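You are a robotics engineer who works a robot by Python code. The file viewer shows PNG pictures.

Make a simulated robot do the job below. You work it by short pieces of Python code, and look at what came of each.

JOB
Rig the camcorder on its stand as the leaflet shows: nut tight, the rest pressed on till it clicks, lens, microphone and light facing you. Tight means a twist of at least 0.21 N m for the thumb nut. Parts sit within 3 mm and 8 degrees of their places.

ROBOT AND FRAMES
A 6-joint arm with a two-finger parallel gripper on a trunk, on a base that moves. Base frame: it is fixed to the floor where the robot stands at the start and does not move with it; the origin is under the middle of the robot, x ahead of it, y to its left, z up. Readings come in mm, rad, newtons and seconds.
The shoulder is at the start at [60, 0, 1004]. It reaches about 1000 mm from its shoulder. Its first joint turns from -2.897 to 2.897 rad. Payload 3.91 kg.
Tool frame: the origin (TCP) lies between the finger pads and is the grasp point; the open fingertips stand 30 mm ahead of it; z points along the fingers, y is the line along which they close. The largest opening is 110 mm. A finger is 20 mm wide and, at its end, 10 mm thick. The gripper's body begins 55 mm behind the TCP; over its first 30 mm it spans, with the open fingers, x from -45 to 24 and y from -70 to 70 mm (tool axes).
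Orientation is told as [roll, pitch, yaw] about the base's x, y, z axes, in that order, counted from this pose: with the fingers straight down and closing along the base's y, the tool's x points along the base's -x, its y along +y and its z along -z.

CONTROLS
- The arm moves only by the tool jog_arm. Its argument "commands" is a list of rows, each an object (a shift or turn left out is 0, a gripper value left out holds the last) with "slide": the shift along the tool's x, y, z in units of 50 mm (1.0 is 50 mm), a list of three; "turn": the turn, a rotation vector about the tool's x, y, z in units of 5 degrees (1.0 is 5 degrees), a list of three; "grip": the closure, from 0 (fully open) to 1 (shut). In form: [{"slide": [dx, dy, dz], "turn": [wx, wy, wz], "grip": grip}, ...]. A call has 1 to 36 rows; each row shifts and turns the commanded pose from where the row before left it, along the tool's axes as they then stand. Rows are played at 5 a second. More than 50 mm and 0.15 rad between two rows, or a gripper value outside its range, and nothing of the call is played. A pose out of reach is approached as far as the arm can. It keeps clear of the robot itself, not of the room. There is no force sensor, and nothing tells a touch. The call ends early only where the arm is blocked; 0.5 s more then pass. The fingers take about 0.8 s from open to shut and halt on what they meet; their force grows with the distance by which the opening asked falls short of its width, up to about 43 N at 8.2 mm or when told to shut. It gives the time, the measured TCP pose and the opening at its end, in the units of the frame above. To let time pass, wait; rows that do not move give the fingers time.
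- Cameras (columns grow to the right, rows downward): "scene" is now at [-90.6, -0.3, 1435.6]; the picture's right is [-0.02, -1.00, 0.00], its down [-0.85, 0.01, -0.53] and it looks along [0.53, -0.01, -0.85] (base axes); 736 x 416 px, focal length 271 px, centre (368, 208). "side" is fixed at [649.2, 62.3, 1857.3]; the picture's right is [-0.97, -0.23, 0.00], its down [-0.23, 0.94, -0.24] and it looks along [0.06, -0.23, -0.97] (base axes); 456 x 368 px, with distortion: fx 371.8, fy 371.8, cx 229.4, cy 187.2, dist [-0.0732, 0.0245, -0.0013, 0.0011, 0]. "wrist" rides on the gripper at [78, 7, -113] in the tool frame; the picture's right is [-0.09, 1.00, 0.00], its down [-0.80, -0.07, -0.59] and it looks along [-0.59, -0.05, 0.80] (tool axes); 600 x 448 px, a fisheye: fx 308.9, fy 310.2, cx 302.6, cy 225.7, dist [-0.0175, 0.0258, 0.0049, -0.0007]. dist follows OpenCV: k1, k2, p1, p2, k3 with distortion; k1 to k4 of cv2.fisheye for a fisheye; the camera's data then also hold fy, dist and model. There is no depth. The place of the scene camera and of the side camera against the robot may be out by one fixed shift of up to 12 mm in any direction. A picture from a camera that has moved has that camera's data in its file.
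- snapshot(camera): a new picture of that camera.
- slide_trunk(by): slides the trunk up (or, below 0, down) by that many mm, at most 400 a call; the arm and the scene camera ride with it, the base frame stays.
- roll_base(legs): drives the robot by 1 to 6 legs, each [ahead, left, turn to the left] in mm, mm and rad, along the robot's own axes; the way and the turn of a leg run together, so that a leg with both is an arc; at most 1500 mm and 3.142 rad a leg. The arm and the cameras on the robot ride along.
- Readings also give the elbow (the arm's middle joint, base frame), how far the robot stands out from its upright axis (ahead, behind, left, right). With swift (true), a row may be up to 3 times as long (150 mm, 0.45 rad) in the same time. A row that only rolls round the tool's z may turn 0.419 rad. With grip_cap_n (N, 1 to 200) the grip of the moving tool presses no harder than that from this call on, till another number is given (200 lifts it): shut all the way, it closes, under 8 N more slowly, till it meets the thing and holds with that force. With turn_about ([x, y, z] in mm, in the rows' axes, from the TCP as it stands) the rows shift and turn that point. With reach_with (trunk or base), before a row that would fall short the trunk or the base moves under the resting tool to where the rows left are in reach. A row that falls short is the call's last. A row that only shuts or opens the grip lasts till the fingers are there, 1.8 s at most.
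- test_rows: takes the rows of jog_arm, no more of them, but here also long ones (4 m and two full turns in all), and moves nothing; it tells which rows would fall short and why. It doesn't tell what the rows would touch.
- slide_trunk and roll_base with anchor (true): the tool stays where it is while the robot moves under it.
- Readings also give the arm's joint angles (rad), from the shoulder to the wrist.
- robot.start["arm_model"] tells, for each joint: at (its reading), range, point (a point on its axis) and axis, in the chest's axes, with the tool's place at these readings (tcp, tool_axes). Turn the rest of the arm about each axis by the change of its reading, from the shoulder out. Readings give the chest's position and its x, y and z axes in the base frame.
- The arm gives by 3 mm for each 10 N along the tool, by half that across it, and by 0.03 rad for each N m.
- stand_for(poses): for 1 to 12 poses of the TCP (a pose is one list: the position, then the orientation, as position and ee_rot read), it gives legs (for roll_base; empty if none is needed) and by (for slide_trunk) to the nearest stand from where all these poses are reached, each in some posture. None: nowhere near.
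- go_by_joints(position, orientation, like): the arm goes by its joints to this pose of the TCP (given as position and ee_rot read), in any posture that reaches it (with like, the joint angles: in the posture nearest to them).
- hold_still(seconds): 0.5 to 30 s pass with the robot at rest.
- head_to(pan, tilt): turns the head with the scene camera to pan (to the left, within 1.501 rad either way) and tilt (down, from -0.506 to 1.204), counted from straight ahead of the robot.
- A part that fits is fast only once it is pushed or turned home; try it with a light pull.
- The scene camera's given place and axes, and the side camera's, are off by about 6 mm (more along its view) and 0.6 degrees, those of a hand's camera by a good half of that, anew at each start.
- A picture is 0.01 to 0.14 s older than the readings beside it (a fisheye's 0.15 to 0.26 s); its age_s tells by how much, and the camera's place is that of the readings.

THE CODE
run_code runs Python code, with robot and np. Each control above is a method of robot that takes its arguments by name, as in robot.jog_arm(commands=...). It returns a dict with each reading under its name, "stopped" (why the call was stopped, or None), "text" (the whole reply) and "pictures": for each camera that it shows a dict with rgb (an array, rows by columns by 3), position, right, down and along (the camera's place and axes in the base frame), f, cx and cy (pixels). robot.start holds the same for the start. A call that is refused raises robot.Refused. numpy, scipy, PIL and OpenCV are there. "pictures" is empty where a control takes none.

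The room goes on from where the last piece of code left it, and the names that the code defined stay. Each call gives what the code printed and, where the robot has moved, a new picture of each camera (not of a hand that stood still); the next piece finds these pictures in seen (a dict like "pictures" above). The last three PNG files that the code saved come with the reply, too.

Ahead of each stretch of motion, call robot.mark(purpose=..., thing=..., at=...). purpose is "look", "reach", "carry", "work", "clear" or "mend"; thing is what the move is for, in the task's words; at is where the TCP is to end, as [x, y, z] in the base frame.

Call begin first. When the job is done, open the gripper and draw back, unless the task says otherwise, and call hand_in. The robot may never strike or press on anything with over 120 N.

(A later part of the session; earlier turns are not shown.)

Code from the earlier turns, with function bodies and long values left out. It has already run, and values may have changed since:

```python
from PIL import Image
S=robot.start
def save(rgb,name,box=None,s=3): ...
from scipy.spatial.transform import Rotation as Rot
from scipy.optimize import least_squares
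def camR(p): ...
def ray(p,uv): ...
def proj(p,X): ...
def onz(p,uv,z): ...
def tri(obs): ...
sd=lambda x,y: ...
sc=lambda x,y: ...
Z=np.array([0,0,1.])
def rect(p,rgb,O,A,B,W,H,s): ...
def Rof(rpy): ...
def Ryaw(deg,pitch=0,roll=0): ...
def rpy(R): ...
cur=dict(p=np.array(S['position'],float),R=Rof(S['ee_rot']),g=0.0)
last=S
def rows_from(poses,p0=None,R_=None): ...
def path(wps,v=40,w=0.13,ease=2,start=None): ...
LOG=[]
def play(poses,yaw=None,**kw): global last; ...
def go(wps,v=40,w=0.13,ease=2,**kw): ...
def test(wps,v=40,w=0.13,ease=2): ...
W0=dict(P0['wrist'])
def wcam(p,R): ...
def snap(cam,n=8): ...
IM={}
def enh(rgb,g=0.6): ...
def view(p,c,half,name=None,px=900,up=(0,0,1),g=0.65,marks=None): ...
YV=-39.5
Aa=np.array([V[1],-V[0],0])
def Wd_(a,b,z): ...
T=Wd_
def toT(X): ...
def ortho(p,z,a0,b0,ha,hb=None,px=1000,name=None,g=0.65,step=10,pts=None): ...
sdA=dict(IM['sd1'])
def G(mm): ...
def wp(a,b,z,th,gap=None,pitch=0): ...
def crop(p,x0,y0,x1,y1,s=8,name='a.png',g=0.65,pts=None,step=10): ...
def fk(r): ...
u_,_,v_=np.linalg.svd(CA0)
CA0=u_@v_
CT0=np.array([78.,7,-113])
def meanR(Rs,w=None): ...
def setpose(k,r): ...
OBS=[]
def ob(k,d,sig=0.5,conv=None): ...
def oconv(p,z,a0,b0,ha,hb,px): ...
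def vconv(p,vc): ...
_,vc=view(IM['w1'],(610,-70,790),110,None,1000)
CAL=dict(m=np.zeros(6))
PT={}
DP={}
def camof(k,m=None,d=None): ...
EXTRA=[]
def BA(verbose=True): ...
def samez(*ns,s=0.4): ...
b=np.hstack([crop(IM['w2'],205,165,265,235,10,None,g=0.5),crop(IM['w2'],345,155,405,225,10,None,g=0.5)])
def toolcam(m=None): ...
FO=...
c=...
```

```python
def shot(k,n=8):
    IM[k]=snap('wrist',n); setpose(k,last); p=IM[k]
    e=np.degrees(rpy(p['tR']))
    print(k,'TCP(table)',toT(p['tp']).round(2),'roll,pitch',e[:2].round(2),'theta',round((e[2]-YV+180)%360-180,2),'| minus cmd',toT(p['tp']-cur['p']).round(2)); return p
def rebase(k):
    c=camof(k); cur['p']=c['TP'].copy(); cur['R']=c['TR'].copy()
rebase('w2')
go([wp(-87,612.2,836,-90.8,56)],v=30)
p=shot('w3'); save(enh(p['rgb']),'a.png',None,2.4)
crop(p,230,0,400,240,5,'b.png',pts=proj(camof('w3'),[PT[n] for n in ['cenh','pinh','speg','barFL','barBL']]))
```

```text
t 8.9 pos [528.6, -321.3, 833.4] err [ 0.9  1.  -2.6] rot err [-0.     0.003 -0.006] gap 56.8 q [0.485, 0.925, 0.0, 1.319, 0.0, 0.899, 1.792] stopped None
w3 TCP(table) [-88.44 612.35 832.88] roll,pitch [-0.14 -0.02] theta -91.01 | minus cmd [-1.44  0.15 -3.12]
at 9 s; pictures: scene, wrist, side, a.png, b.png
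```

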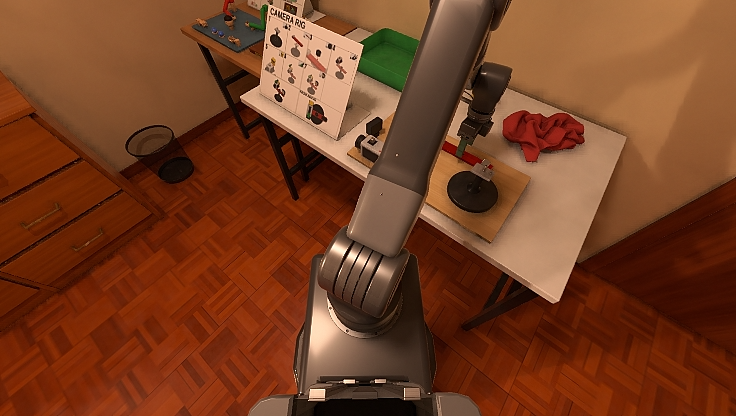

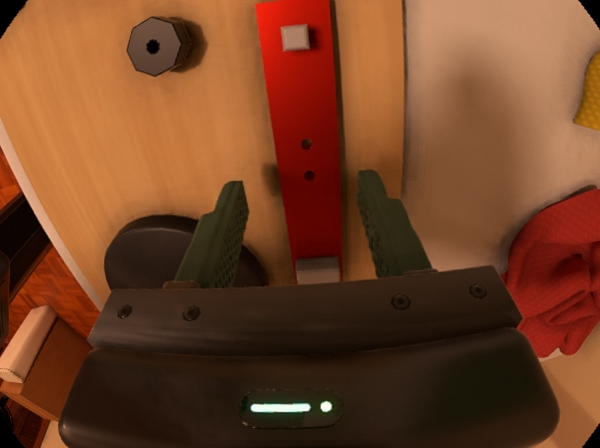

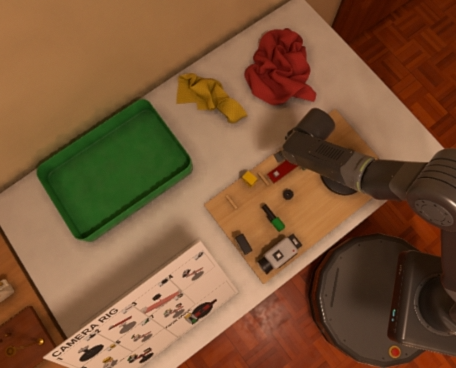

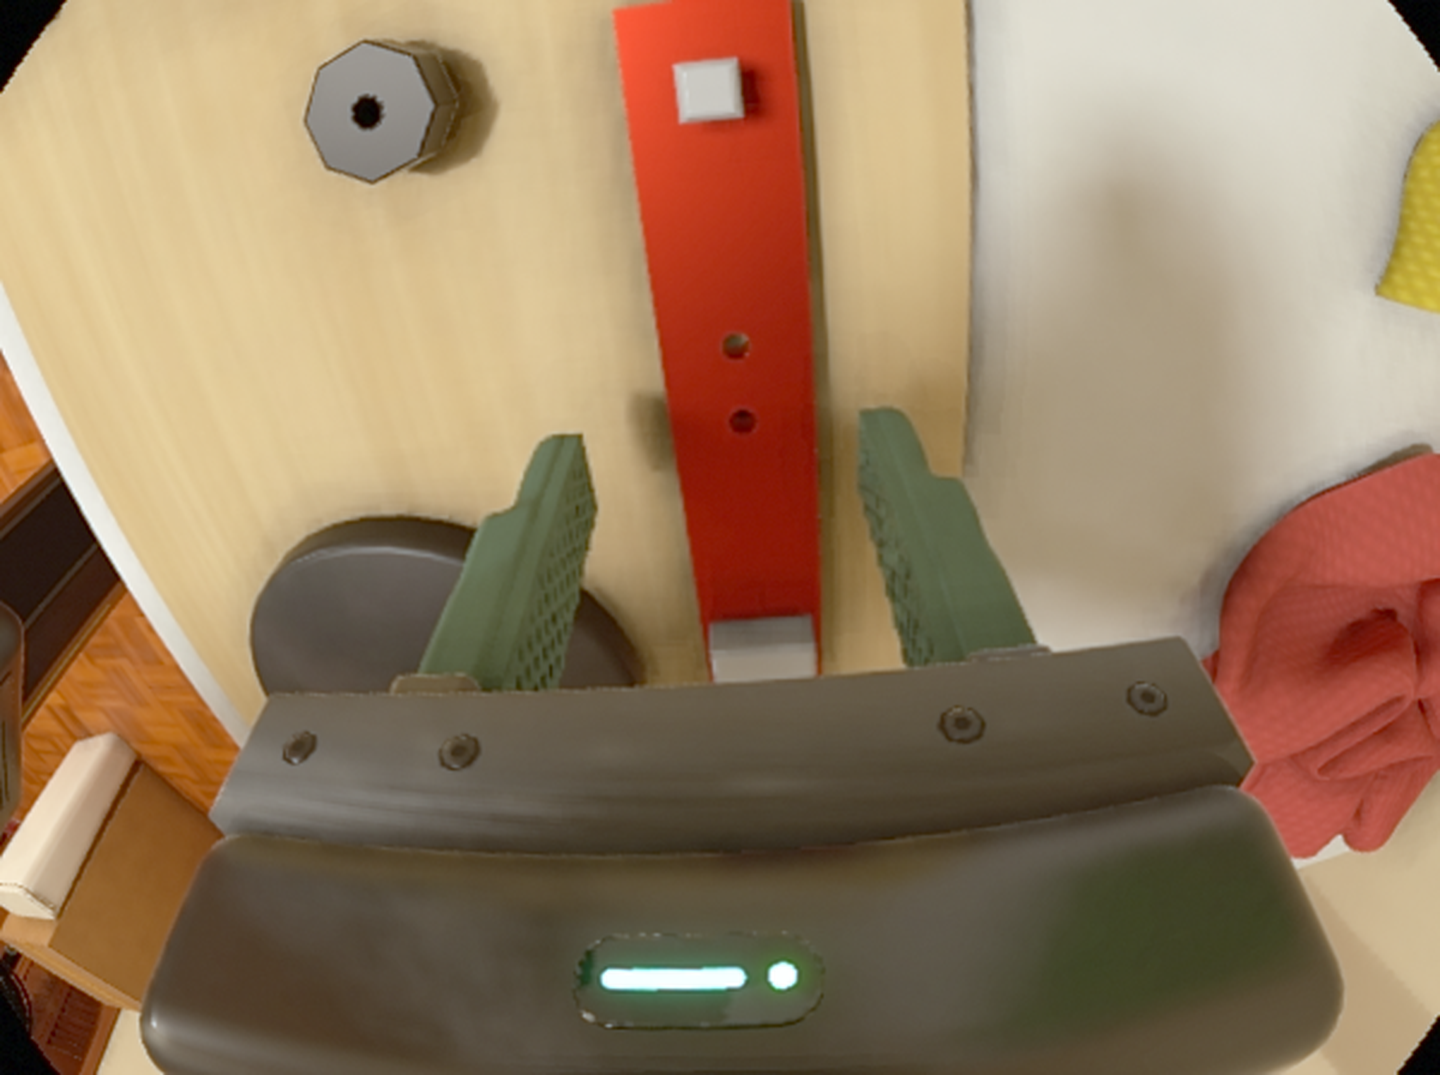

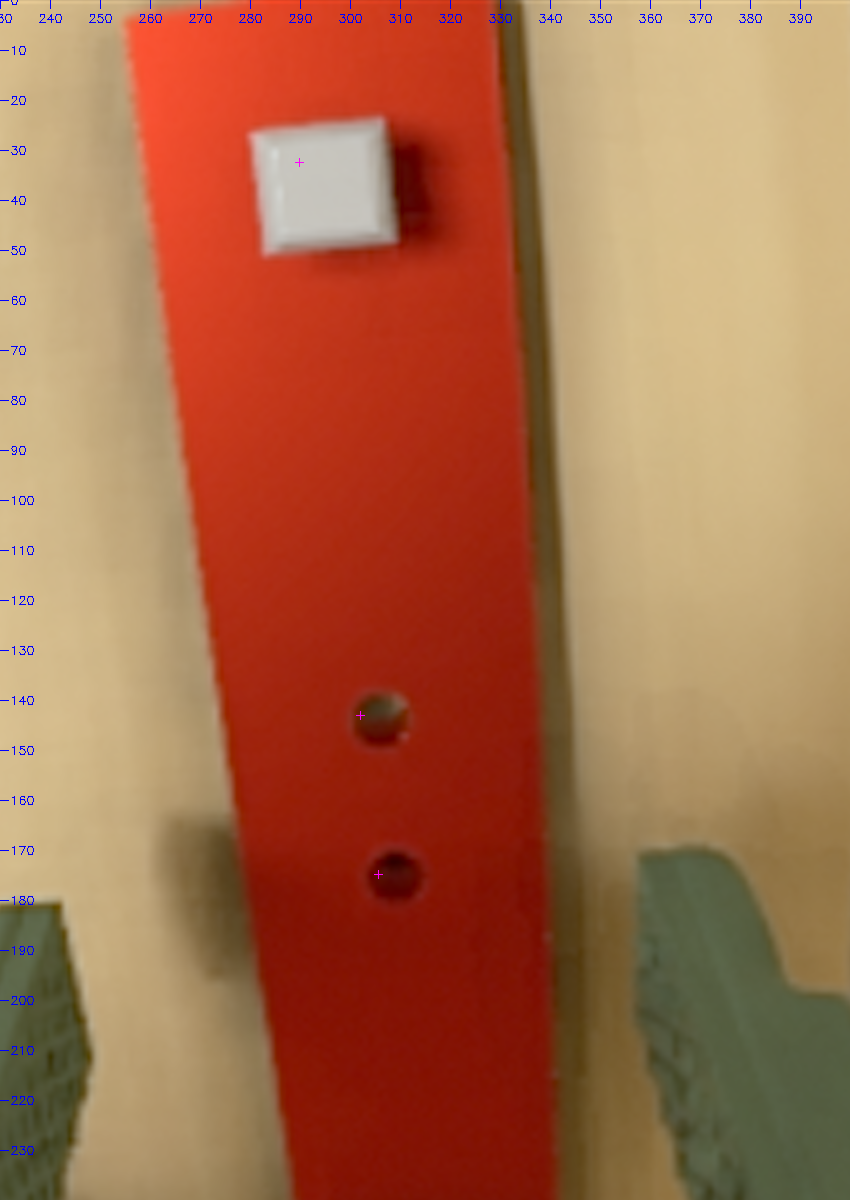

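```python
ob('w3',dict(speg=(294.8,37.2),pinh=(306,143.8),cenh=(309.2,175.4),barFL=(255,4),nut=(152.6,46)),0.4)
# nut top corners in w2 and w3
ob('w2',dict(n1=(212.3,90.3),n2=(217.5,76.6),n3=(231.7,109.8),n4=(218.2,104.2)),0.6)
c24=lambda x,y:((x+.5)/2.4-.5,(y+.5)/2.4-.5)
ob('w3',dict(n1=(304,118),n2=(320,66),n3=(372,184),n4=(326,169)),0.6,c24)
def fingers(m,P):
    c=toolcam(m)
    z=FZ[0]
    return np.concatenate([proj(c,[sx*9.56,sy*(g/2+0.37),z])-uv for sx,sy,g,uv in FO])/0.6
for z in [23,24,25,26,27,28,30]:
    FZ=[z];EXTRA[:]=[samez('bFL','bBL','bBR','bFR'),samez('cenh','pinh','barBL','barFL'),samez('nut','n1','n2','n3','n4'),fingers]
    print(z,end=' ');BA(False);print('    bar top',PT['cenh'][2].round(1),'TCP z for tip at bar top',(PT['cenh'][2]+z).round(1))
FZ=[25];BA()
```

```text
23 cost 26.6 n 60 mount [ 0.728 -0.121 -0.728] [-0.477  0.08   0.131] sd [0.488 0.343 0.424] [0.107 0.176 0.099]
    bar top 782.3 TCP z for tip at bar top 805.3
24 cost 26.2 n 60 mount [ 0.737 -0.066  0.229] [-0.464  0.083  0.146] sd [0.488 0.341 0.424] [0.107 0.176 0.099]
    bar top 781.4 TCP z for tip at bar top 805.4
25 cost 26.1 n 60 mount [ 0.747 -0.01   1.188] [-0.451  0.086  0.161] sd [0.489 0.34  0.425] [0.107 0.176 0.099]
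    bar top 780.6 TCP z for tip at bar top 805.6
26 cost 26.4 n 60 mount [0.757 0.05  2.15 ] [-0.437  0.088  0.176] sd [0.49  0.34  0.427] [0.107 0.177 0.099]
    bar top 779.8 TCP z for tip at bar top 805.8
27 cost 26.9 n 60 mount [0.767 0.111 3.116] [-0.423  0.089  0.192] sd [0.491 0.34  0.429] [0.107 0.177 0.1  ]
    bar top 778.9 TCP z for tip at bar top 805.9
28 cost 27.8 n 60 mount [0.779 0.175 4.087] [-0.408  0.089  0.208] sd [0.492 0.34  0.43 ] [0.107 0.177 0.1  ]
    bar top 778.1 TCP z for tip at bar top 806.1
30 cost 30.2 n 60 mount [0.801 0.305 6.038] [-0.377  0.088  0.241] sd [0.495 0.342 0.434] [0.107 0.178 0.101]
    bar top 776.4 TCP z for tip at bar top 806.4
cost 26.1 n 60 mount [ 0.747 -0.01   1.188] [-0.451  0.086  0.161] sd [0.489 0.34  0.425] [0.107 0.176 0.099]
sc1 [-8.5 -0.7 10. ] [-0.18 -0.18  0.16] []
sd1 [-1.7  2.3  6.1] [-0.02  0.21  0.02] []
w0 [-0.3 -0.4 -0. ] [-0.01  0.02 -0.07] []
w1 [ 0.3  0.3 -0.2] [ 0.06 -0.05  0.04] []
w2 [-0.1 -0.9 -0.5] [-0.04  0.01  0.  ] [('barFL', [-0.1, 0.8])]
w3 [0.1 1.  0.8] [ 0.04 -0.01  0.  ] []
    bBL [-392.   674.4  773.3] sd [1.5 1.5 1.5]
    bBR [131.1 672.5 773.2] sd [1.7 2.  1.5]
    bFL [-392.   384.9  773.4] sd [0.8 1.  1.4]
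    bFR [131.5 383.  773.3] sd [1.8 1.8 1.5]
  barBL [-184.4  635.2  780.4] sd [0.5 0.8 1.4]
  barFL [-184.7  599.4  780.4] sd [0.4 0.7 1.4]
   bpeg [-247.8  426.8  798.4] sd [1.  1.1 1.9]
   cenh [-83.5 615.9 780.6] sd [0.6 0.9 1.4]
   mpeg [-318.1  425.3  851.9] sd [0.6 1.  1.2]
     n1 [-177.7  530.2  791. ] sd [0.6 0.7 1.2]
     n2 [-187.7  536.8  791. ] sd [0.5 0.7 1.2]
     n3 [-158.7  542.9  791. ] sd [0.6 0.7 1.2]
     n4 [-165.1  532.7  791. ] sd [0.6 0.7 1.2]
    nut [-174.7  545.8  791.1] sd [0.5 0.6 1.1]
   pinh [-103.7  616.1  780.6] sd [0.5 0.8 1.4]
    red [-274.9  410.   835.9] sd [0.6 0.7 0.9]
   speg [-164.3  617.1  793.4] sd [0.4 0.7 1.4]
at 9 s; pictures: none, as the robot has not moved
```

```python
def off(k):
    c=camof(k); p=IM[k]; return toT(c['TP']-p['cmd'][0])
OFF=off('w3');print(OFF)
def wq(a,b,z,th,gap=None,pitch=0):
    return wp(a-OFF[0],b-OFF[1],z-OFF[2],th,gap,pitch)
robot.mark(purpose='reach',thing='bar',at=T(-83.5,615.9,801).tolist())
go([wq(-83.5,615.9,801,-90.7,46)],v=14)
p=shot('w4')
crop(p,220,0,400,290,4,'b.png',pts=proj(camof('w4'),[PT[n] for n in ['cenh','pinh','speg']]))
crop(p,235,150,375,250,9,'a.png',g=0.5)
```

```text
[-2.292 -0.451 -2.281]
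t 10.7 pos [527.6, -327.7, 801.8] err [ 0.4  1.7 -1.5] rot err [-0.002  0.002 -0.002] gap 50.8 q [0.494, 0.983, 0.0, 1.312, -0.005, 0.846, 1.784] stopped None
w4 TCP(table) [-82.77 615.86 801.84] roll,pitch [-0.02 -0.17] theta -90.8 | minus cmd [-1.56 -0.49 -1.45]
at 11 s; pictures: scene, wrist, side, b.png, a.png
```

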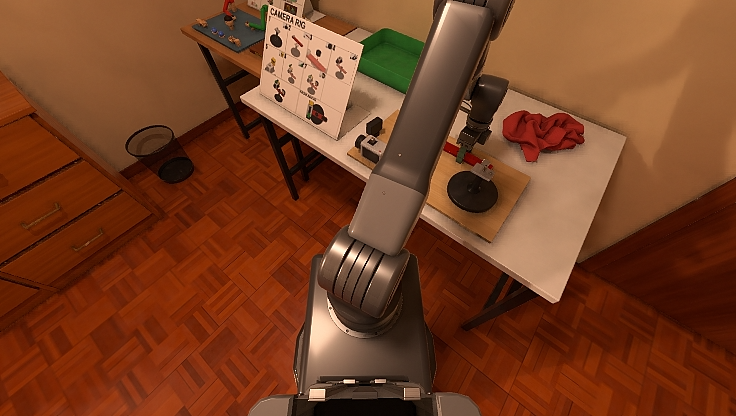

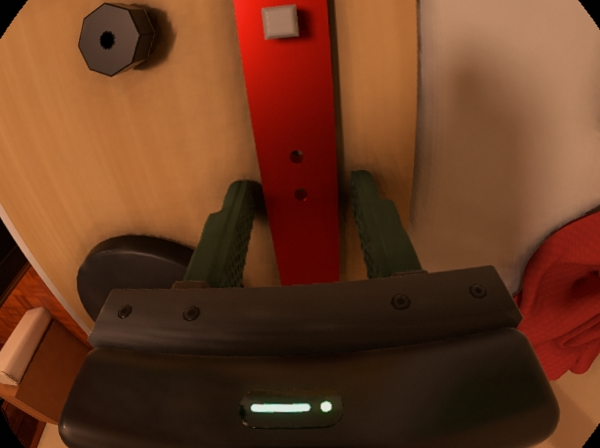

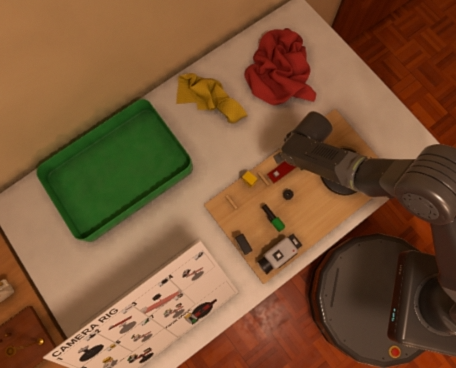

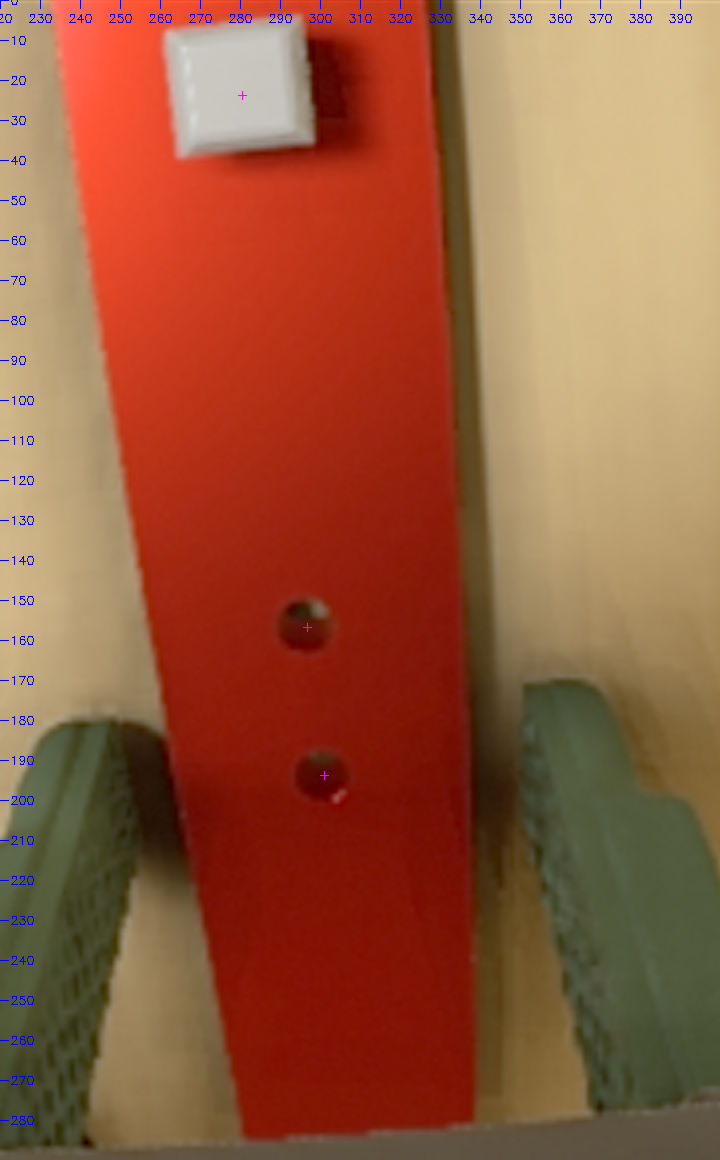

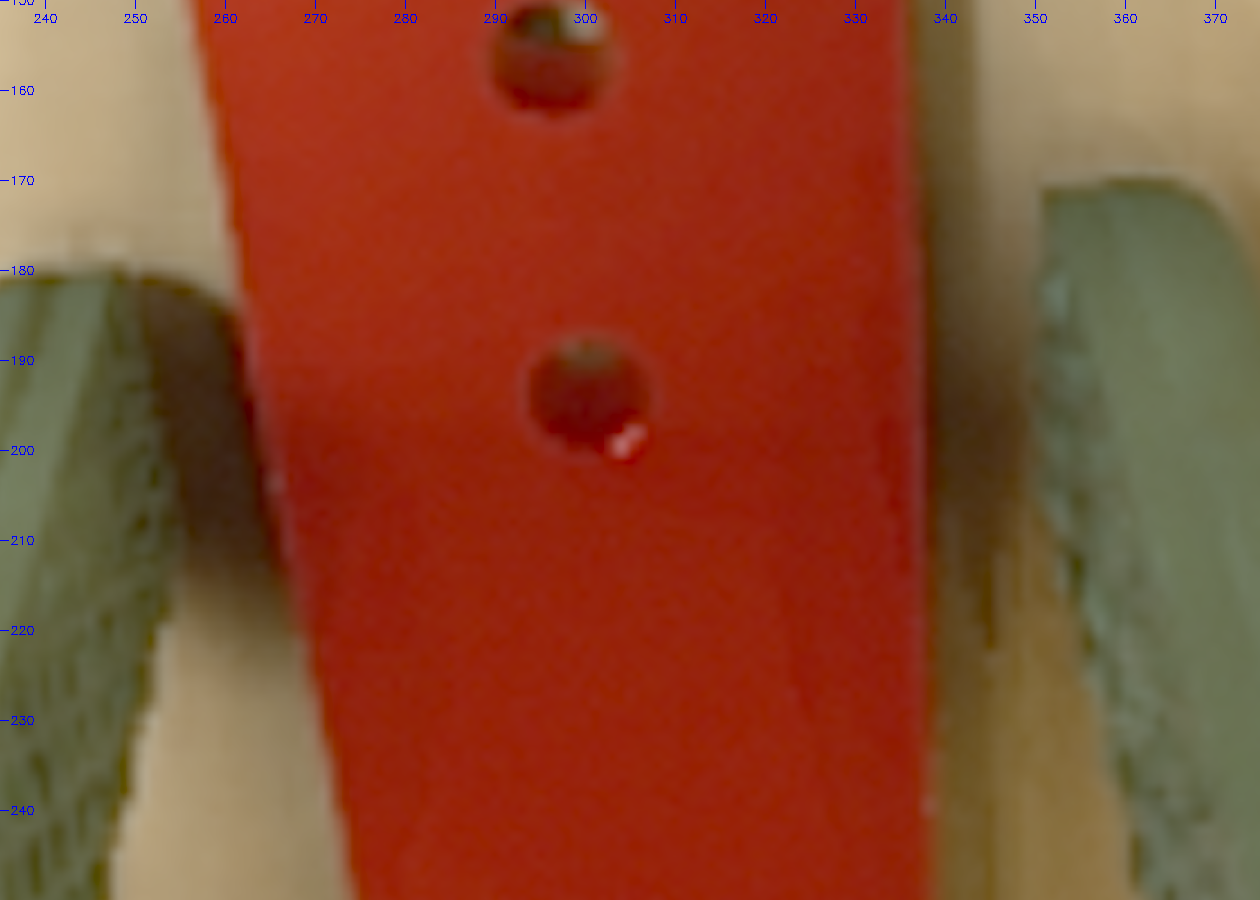

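```python
ob('w4',dict(speg=(279.8,21.5),pinh=(296.3,156.3),cenh=(300.3,194)),0.4)
_path=path
def path(wps,v=40,w=0.13,ease=2,start=None):
    ps,y=_path(wps,v,w,ease,start); g=cur['g'];out=[]; gend=ps[-1][2]
    tg=sorted({x[2] for x in wps if x[2] is not None})
    # the opening changes in one step, as soon as its ramp would begin
    for i,(q,Q,gg) in enumerate(ps):
        if abs(gg-(ps[i-1][2] if i else cur['g']))>1e-4:
            up=gg>(ps[i-1][2] if i else cur['g']); c=[t for t in tg if (t>=gg-1e-6 if up else t<=gg+1e-6)]
            if c: g=min(c) if up else max(c)
        out.append((q,Q,g))
    return out,y
def grip(g,**kw): return play([(cur['p'],cur['R'],g)],**kw)
q=cur['p']-1.5*Z
play([(q,cur['R'],None),(q,cur['R'],1.0)])
p=shot('w5')
crop(p,220,0,400,290,4,'b.png',pts=proj(camof('w5'),[PT[n] for n in ['cenh','pinh','speg']]))
crop(IM['w4'],60,0,180,90,8,'a.png',pts=proj(camof('w4'),[PT[n] for n in ['nut','n1','n2','n3','n4']]))
```

```text
t 11.8 pos [527.7, -328.0, 801.9] err [0.5 1.4 0.1] rot err [ 0.001  0.003 -0.004] gap 35.5 q [0.497, 0.984, 0.0, 1.309, -0.002, 0.85, 1.777] stopped None
w5 TCP(table) [-82.32 615.86 802.2 ] roll,pitch [-0.16 -0.07] theta -90.78 | minus cmd [-1.11 -0.49  0.41]
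at 12 s; pictures: scene, wrist, side, b.png, a.png
```

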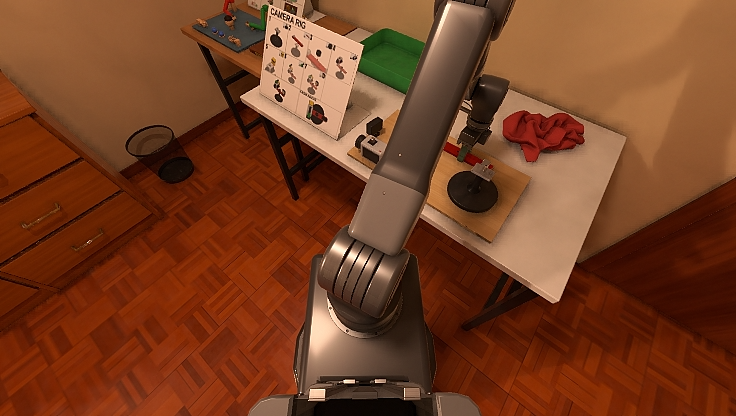

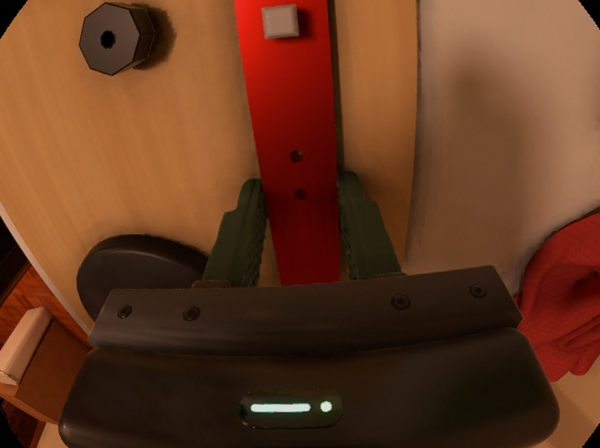

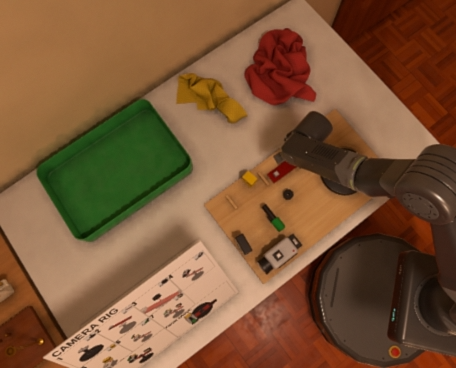

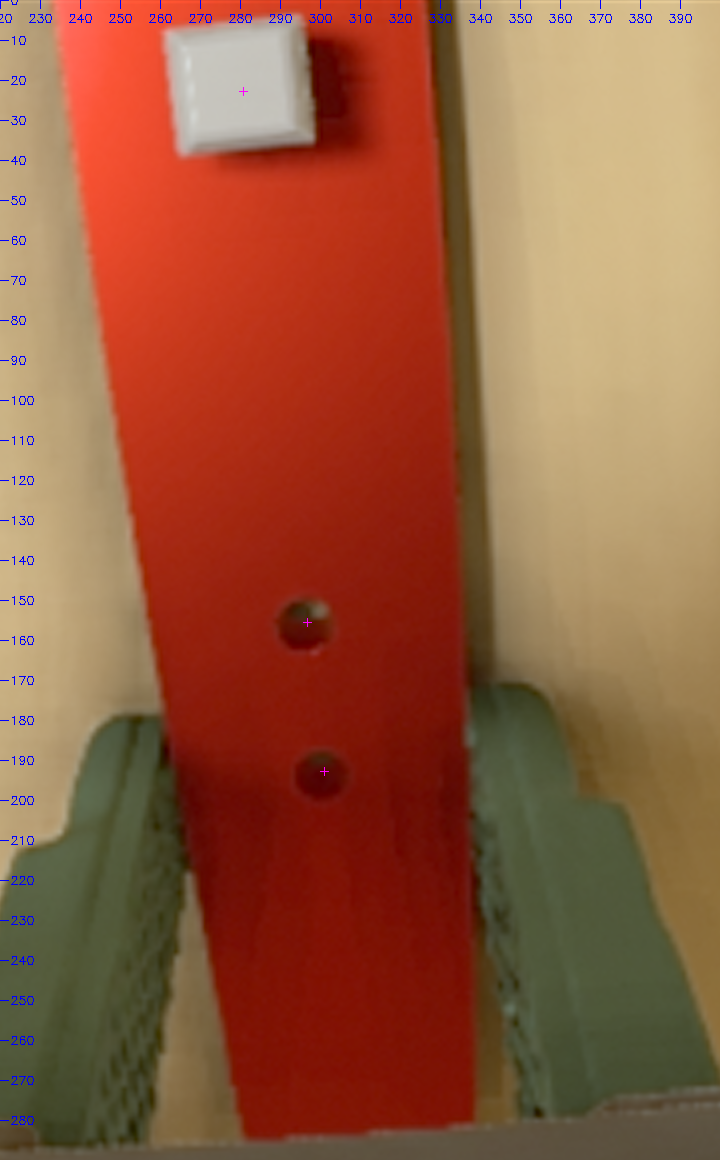

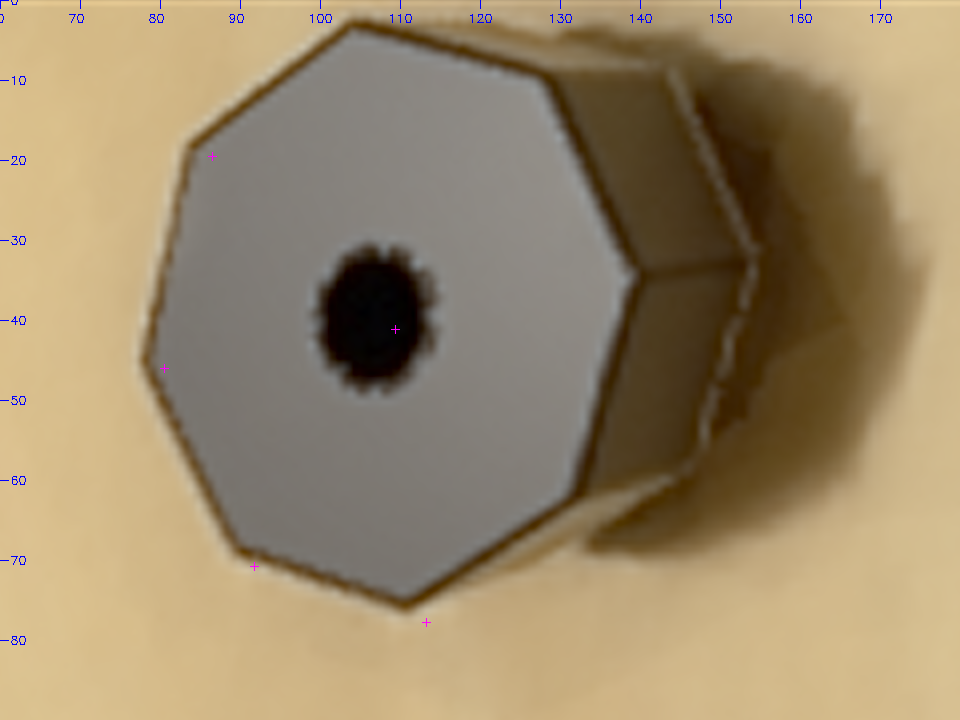

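```python
ob('w4',dict(nut=(106.8,39.8),n1=(78,45),n2=(83.5,18.3),n3=(110.7,76.2),n4=(89.6,69),n5=(139.7,34.3)),0.5)
ob('w3',dict(n5=(437,104)),0.6,c24)
EXTRA[:]=[samez('bFL','bBL','bBR','bFR'),samez('cenh','pinh','barBL','barFL'),samez('nut','n1','n2','n3','n4','n5'),fingers,
  lambda m,P:(np.linalg.norm(P['barBL']-P['barFL'])-36)/0.3]
BA()
def below(k,uv,X):
    c=camof(k); s=least_squares(lambda z:proj(c,[X[0],X[1],z[0]])-uv,[X[2]]); return s.x[0].round(2),s.fun.round(1)
print('nut bottom',below('w4',(154.3,32.3),PT['n5']))
print('hole bottom',below('w4',(296.3,156.3-7.2),PT['pinh']))
c=camof('w4')
for n in ['cenh','pinh','speg']: print(n,c['TR'].T@(PT[n]-c['TP']))
print(toT(c['TP']))
ortho(camof('w4'),PT['cenh'][2],-110,616,70,28,1400,'a.png',step=5)
# the stand's head from the fixed cameras
ortho(dict(camof('sd1'),rgb=sdA['rgb']),872,10,505,50,35,800,'b.png');ortho(camof('sc1'),872,10,505,50,35,800,'c.png')
```

```text
cost 29.7 n 70 mount [0.812 0.057 1.261] [-0.406  0.054  0.133] sd [0.459 0.309 0.412] [0.095 0.162 0.093]
sc1 [-7.8 -0.8  9.5] [-0.2  -0.21  0.19] []
sd1 [-1.9  2.1  5.6] [-0.01  0.21  0.04] []
w0 [-0.2 -0.5  0. ] [-0.03  0.02 -0.07] []
w1 [ 0.3  0.3 -0.2] [ 0.05 -0.05  0.05] []
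w2 [ 0.  -0.6 -0.3] [-0.03  0.   -0.01] []
w3 [0.2 1.6 1.5] [ 0.04 -0.01 -0.  ] []
w4 [-0.2 -0.2 -0.5] [-0.01  0.    0.01] []
    bBL [-392.1  674.1  774.1] sd [1.5 1.5 1.4]
    bBR [130.2 672.4 774.1] sd [1.7 1.9 1.4]
    bFL [-392.1  384.9  774.1] sd [0.8 0.9 1.3]
    bFR [130.7 383.3 774.1] sd [1.7 1.8 1.4]
  barBL [-184.8  635.   781.5] sd [0.4 0.6 1.1]
  barFL [-185.1  599.1  781.5] sd [0.4 0.5 1.1]
   bpeg [-247.9  426.9  799. ] sd [0.9 1.1 1.9]
   cenh [-84.1 615.6 781.7] sd [0.5 0.6 1.1]
   mpeg [-318.2  425.4  852.5] sd [0.6 1.  1.1]
     n1 [-178.   530.3  792.3] sd [0.5 0.5 1. ]
     n2 [-188.   536.7  792.3] sd [0.5 0.6 1. ]
     n3 [-159.3  542.9  792.3] sd [0.5 0.5 1. ]
     n4 [-165.7  532.9  792.3] sd [0.5 0.5 1. ]
     n5 [-172.4  561.6  792.4] sd [0.4 0.5 1. ]
    nut [-175.1  545.7  792.3] sd [0.4 0.5 0.9]
   pinh [-104.3  615.9  781.7] sd [0.4 0.6 1.1]
    red [-275.   410.1  836.5] sd [0.6 0.7 0.8]
   speg [-164.8  616.9  794.5] sd [0.3 0.5 1.1]
nut bottom (np.float64(778.58), array([0. , 0.1]))
hole bottom (np.float64(773.01), array([0.1, 0. ]))
cenh [ 1.697 -0.193 19.579]
pinh [21.928 -0.212 19.57 ]
speg [82.42  -0.014  6.578]
[-82.447 615.803 801.331]
at 12 s; pictures: a.png, b.png, c.png
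```

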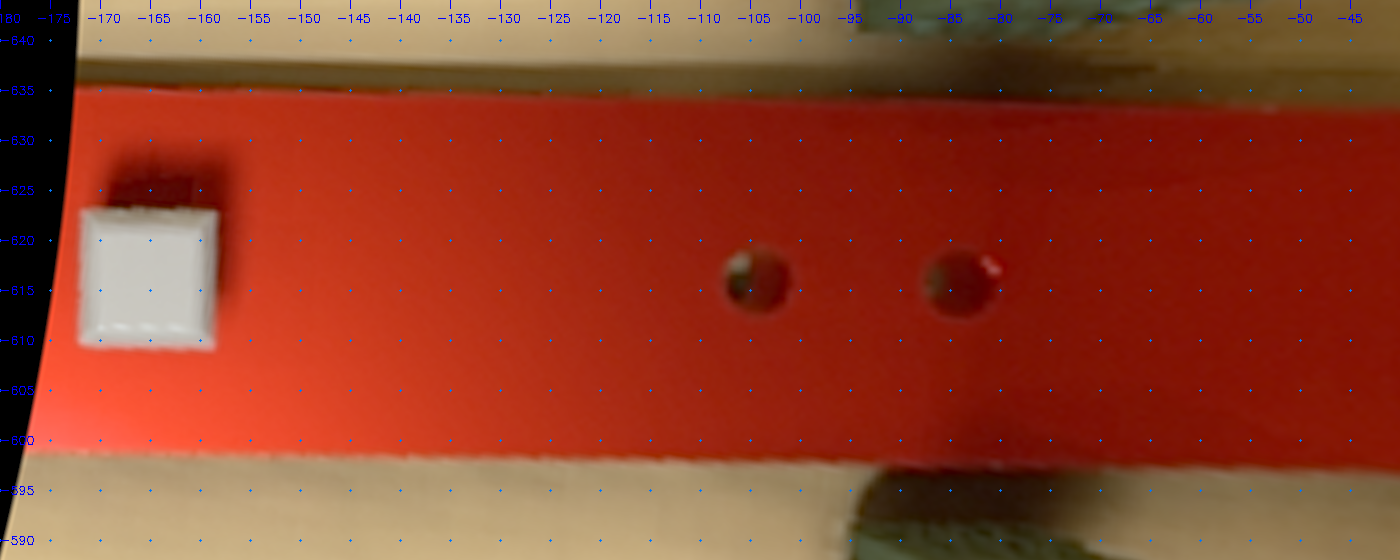

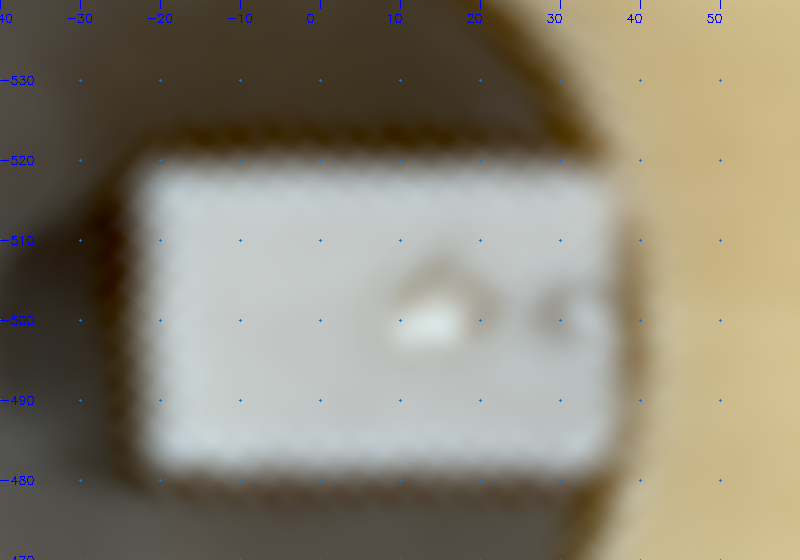

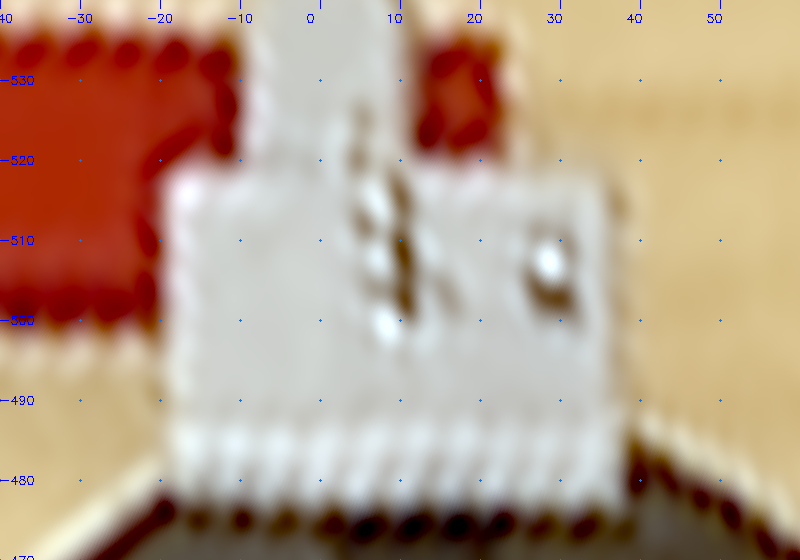

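```python
W=[wq(-83,615,850,-82),wq(-70,605,940,-10),wq(-35,575,962,90)]
test(W,v=30,w=0.14)
robot.mark(purpose='carry',thing='bar',at=T(9,501,897).tolist())
go(W,v=30,w=0.14)
p=shot('w6'); save(enh(p['rgb']),'a.png',None,2.4)
view(camof('w6'),T(9,501,875),45,'b.png',900,up=-Aa)
```

```text
26 rows
every row is in reach
t 17.5 pos [466.3, -340.2, 960.9] err [ 1.5  0.6 -3.4] rot err [ 0.001  0.007 -0.005] gap 35.5 q [0.571, 0.663, 0.0, 1.374, -0.003, 1.108, -1.443] stopped None
w6 TCP(table) [-33.67 575.94 960.9 ] roll,pitch [0.29 0.2 ] theta 89.61 | minus cmd [-0.96  0.49 -3.39]
at 17 s; pictures: scene, wrist, side, a.png, b.png
```

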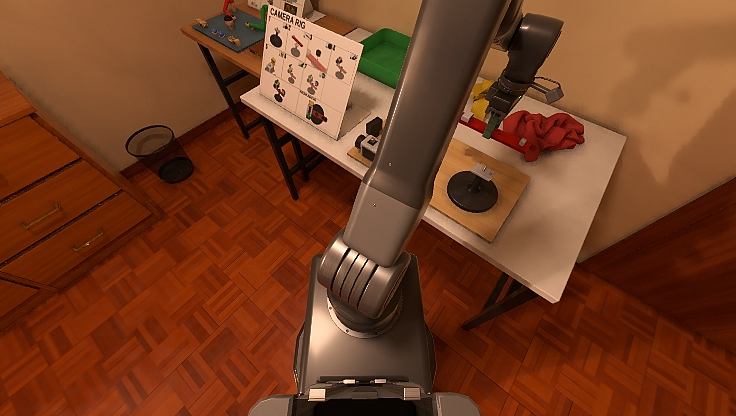

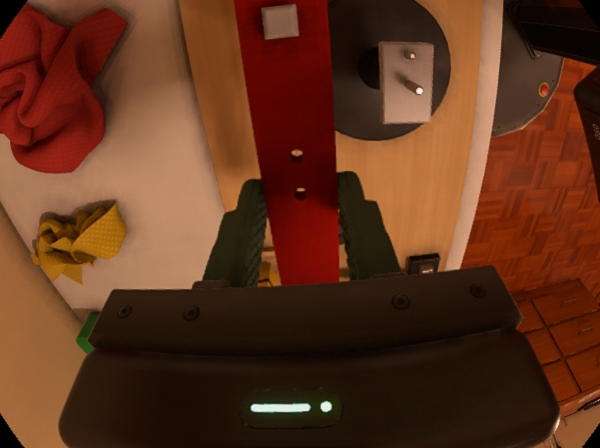

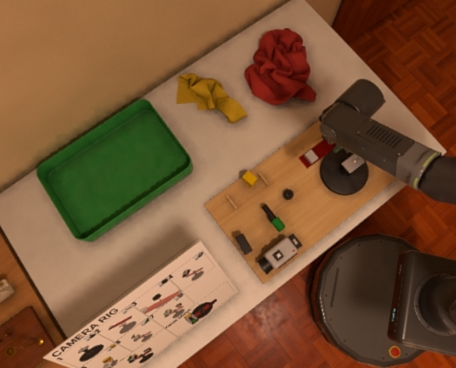

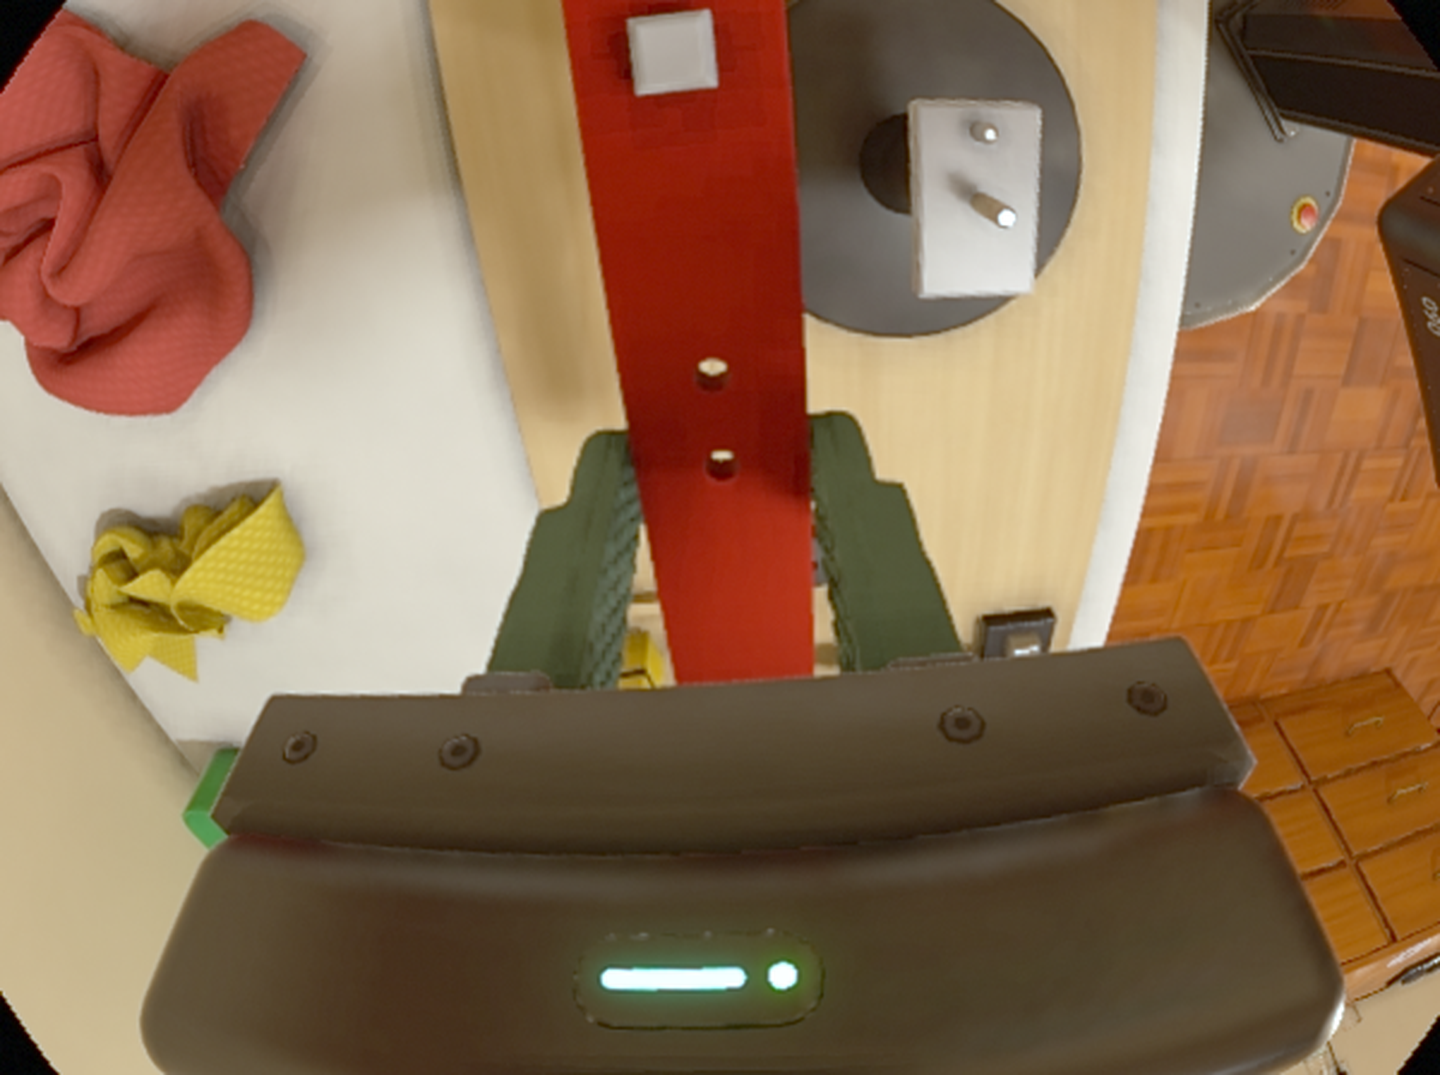

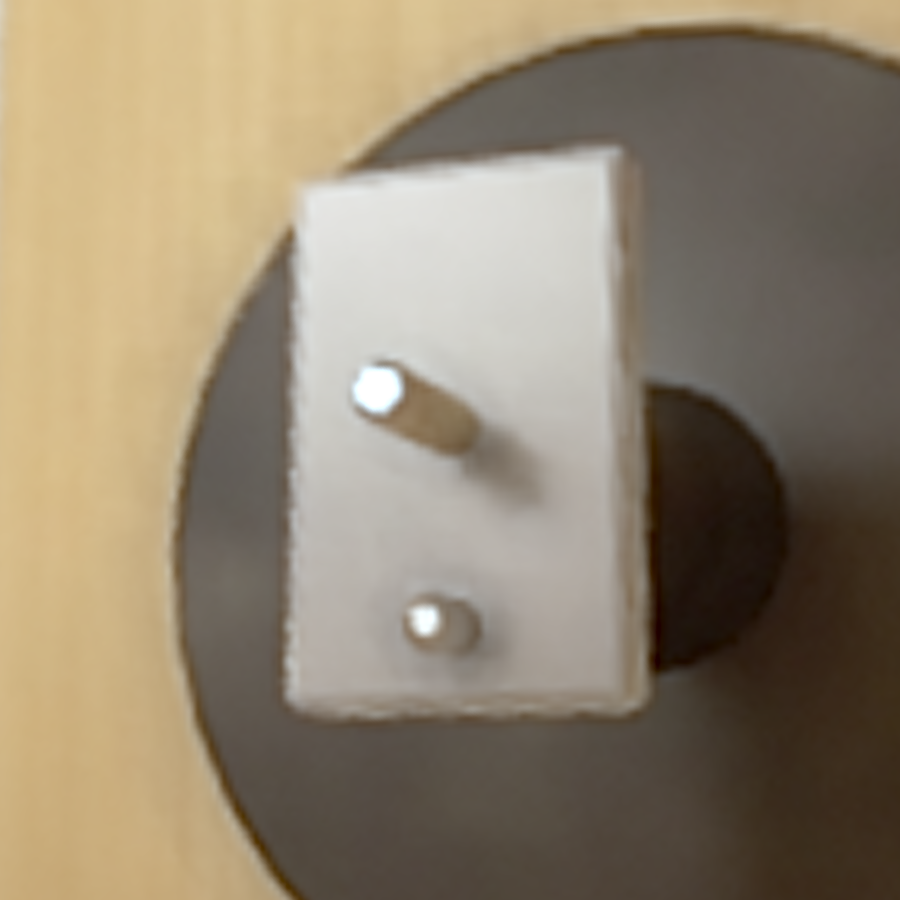

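```python
go([wq(-5,534,936,90.3)],v=22)
p=shot('w7')
crop(IM['w6'],370,30,445,130,10,'a.png',g=1.0)
crop(p,325,70,435,200,8,'b.png',g=1.0)
crop(p,280,140,320,210,14,'c.png',g=0.6)
```

```text
t 18.9 pos [414.2, -336.4, 934.2] err [ 0.1  1.5 -4.1] rot err [ 0.     0.006 -0.007] gap 35.5 q [0.623, 0.627, 0.0, 1.532, -0.003, 0.988, -1.504] stopped None
w7 TCP(table) [ -3.68 533.29 934.02] roll,pitch [0.34 0.17] theta 90.01 | minus cmd [-0.97 -1.16 -4.26]
at 19 s; pictures: scene, wrist, side, a.png, b.png, c.png
```

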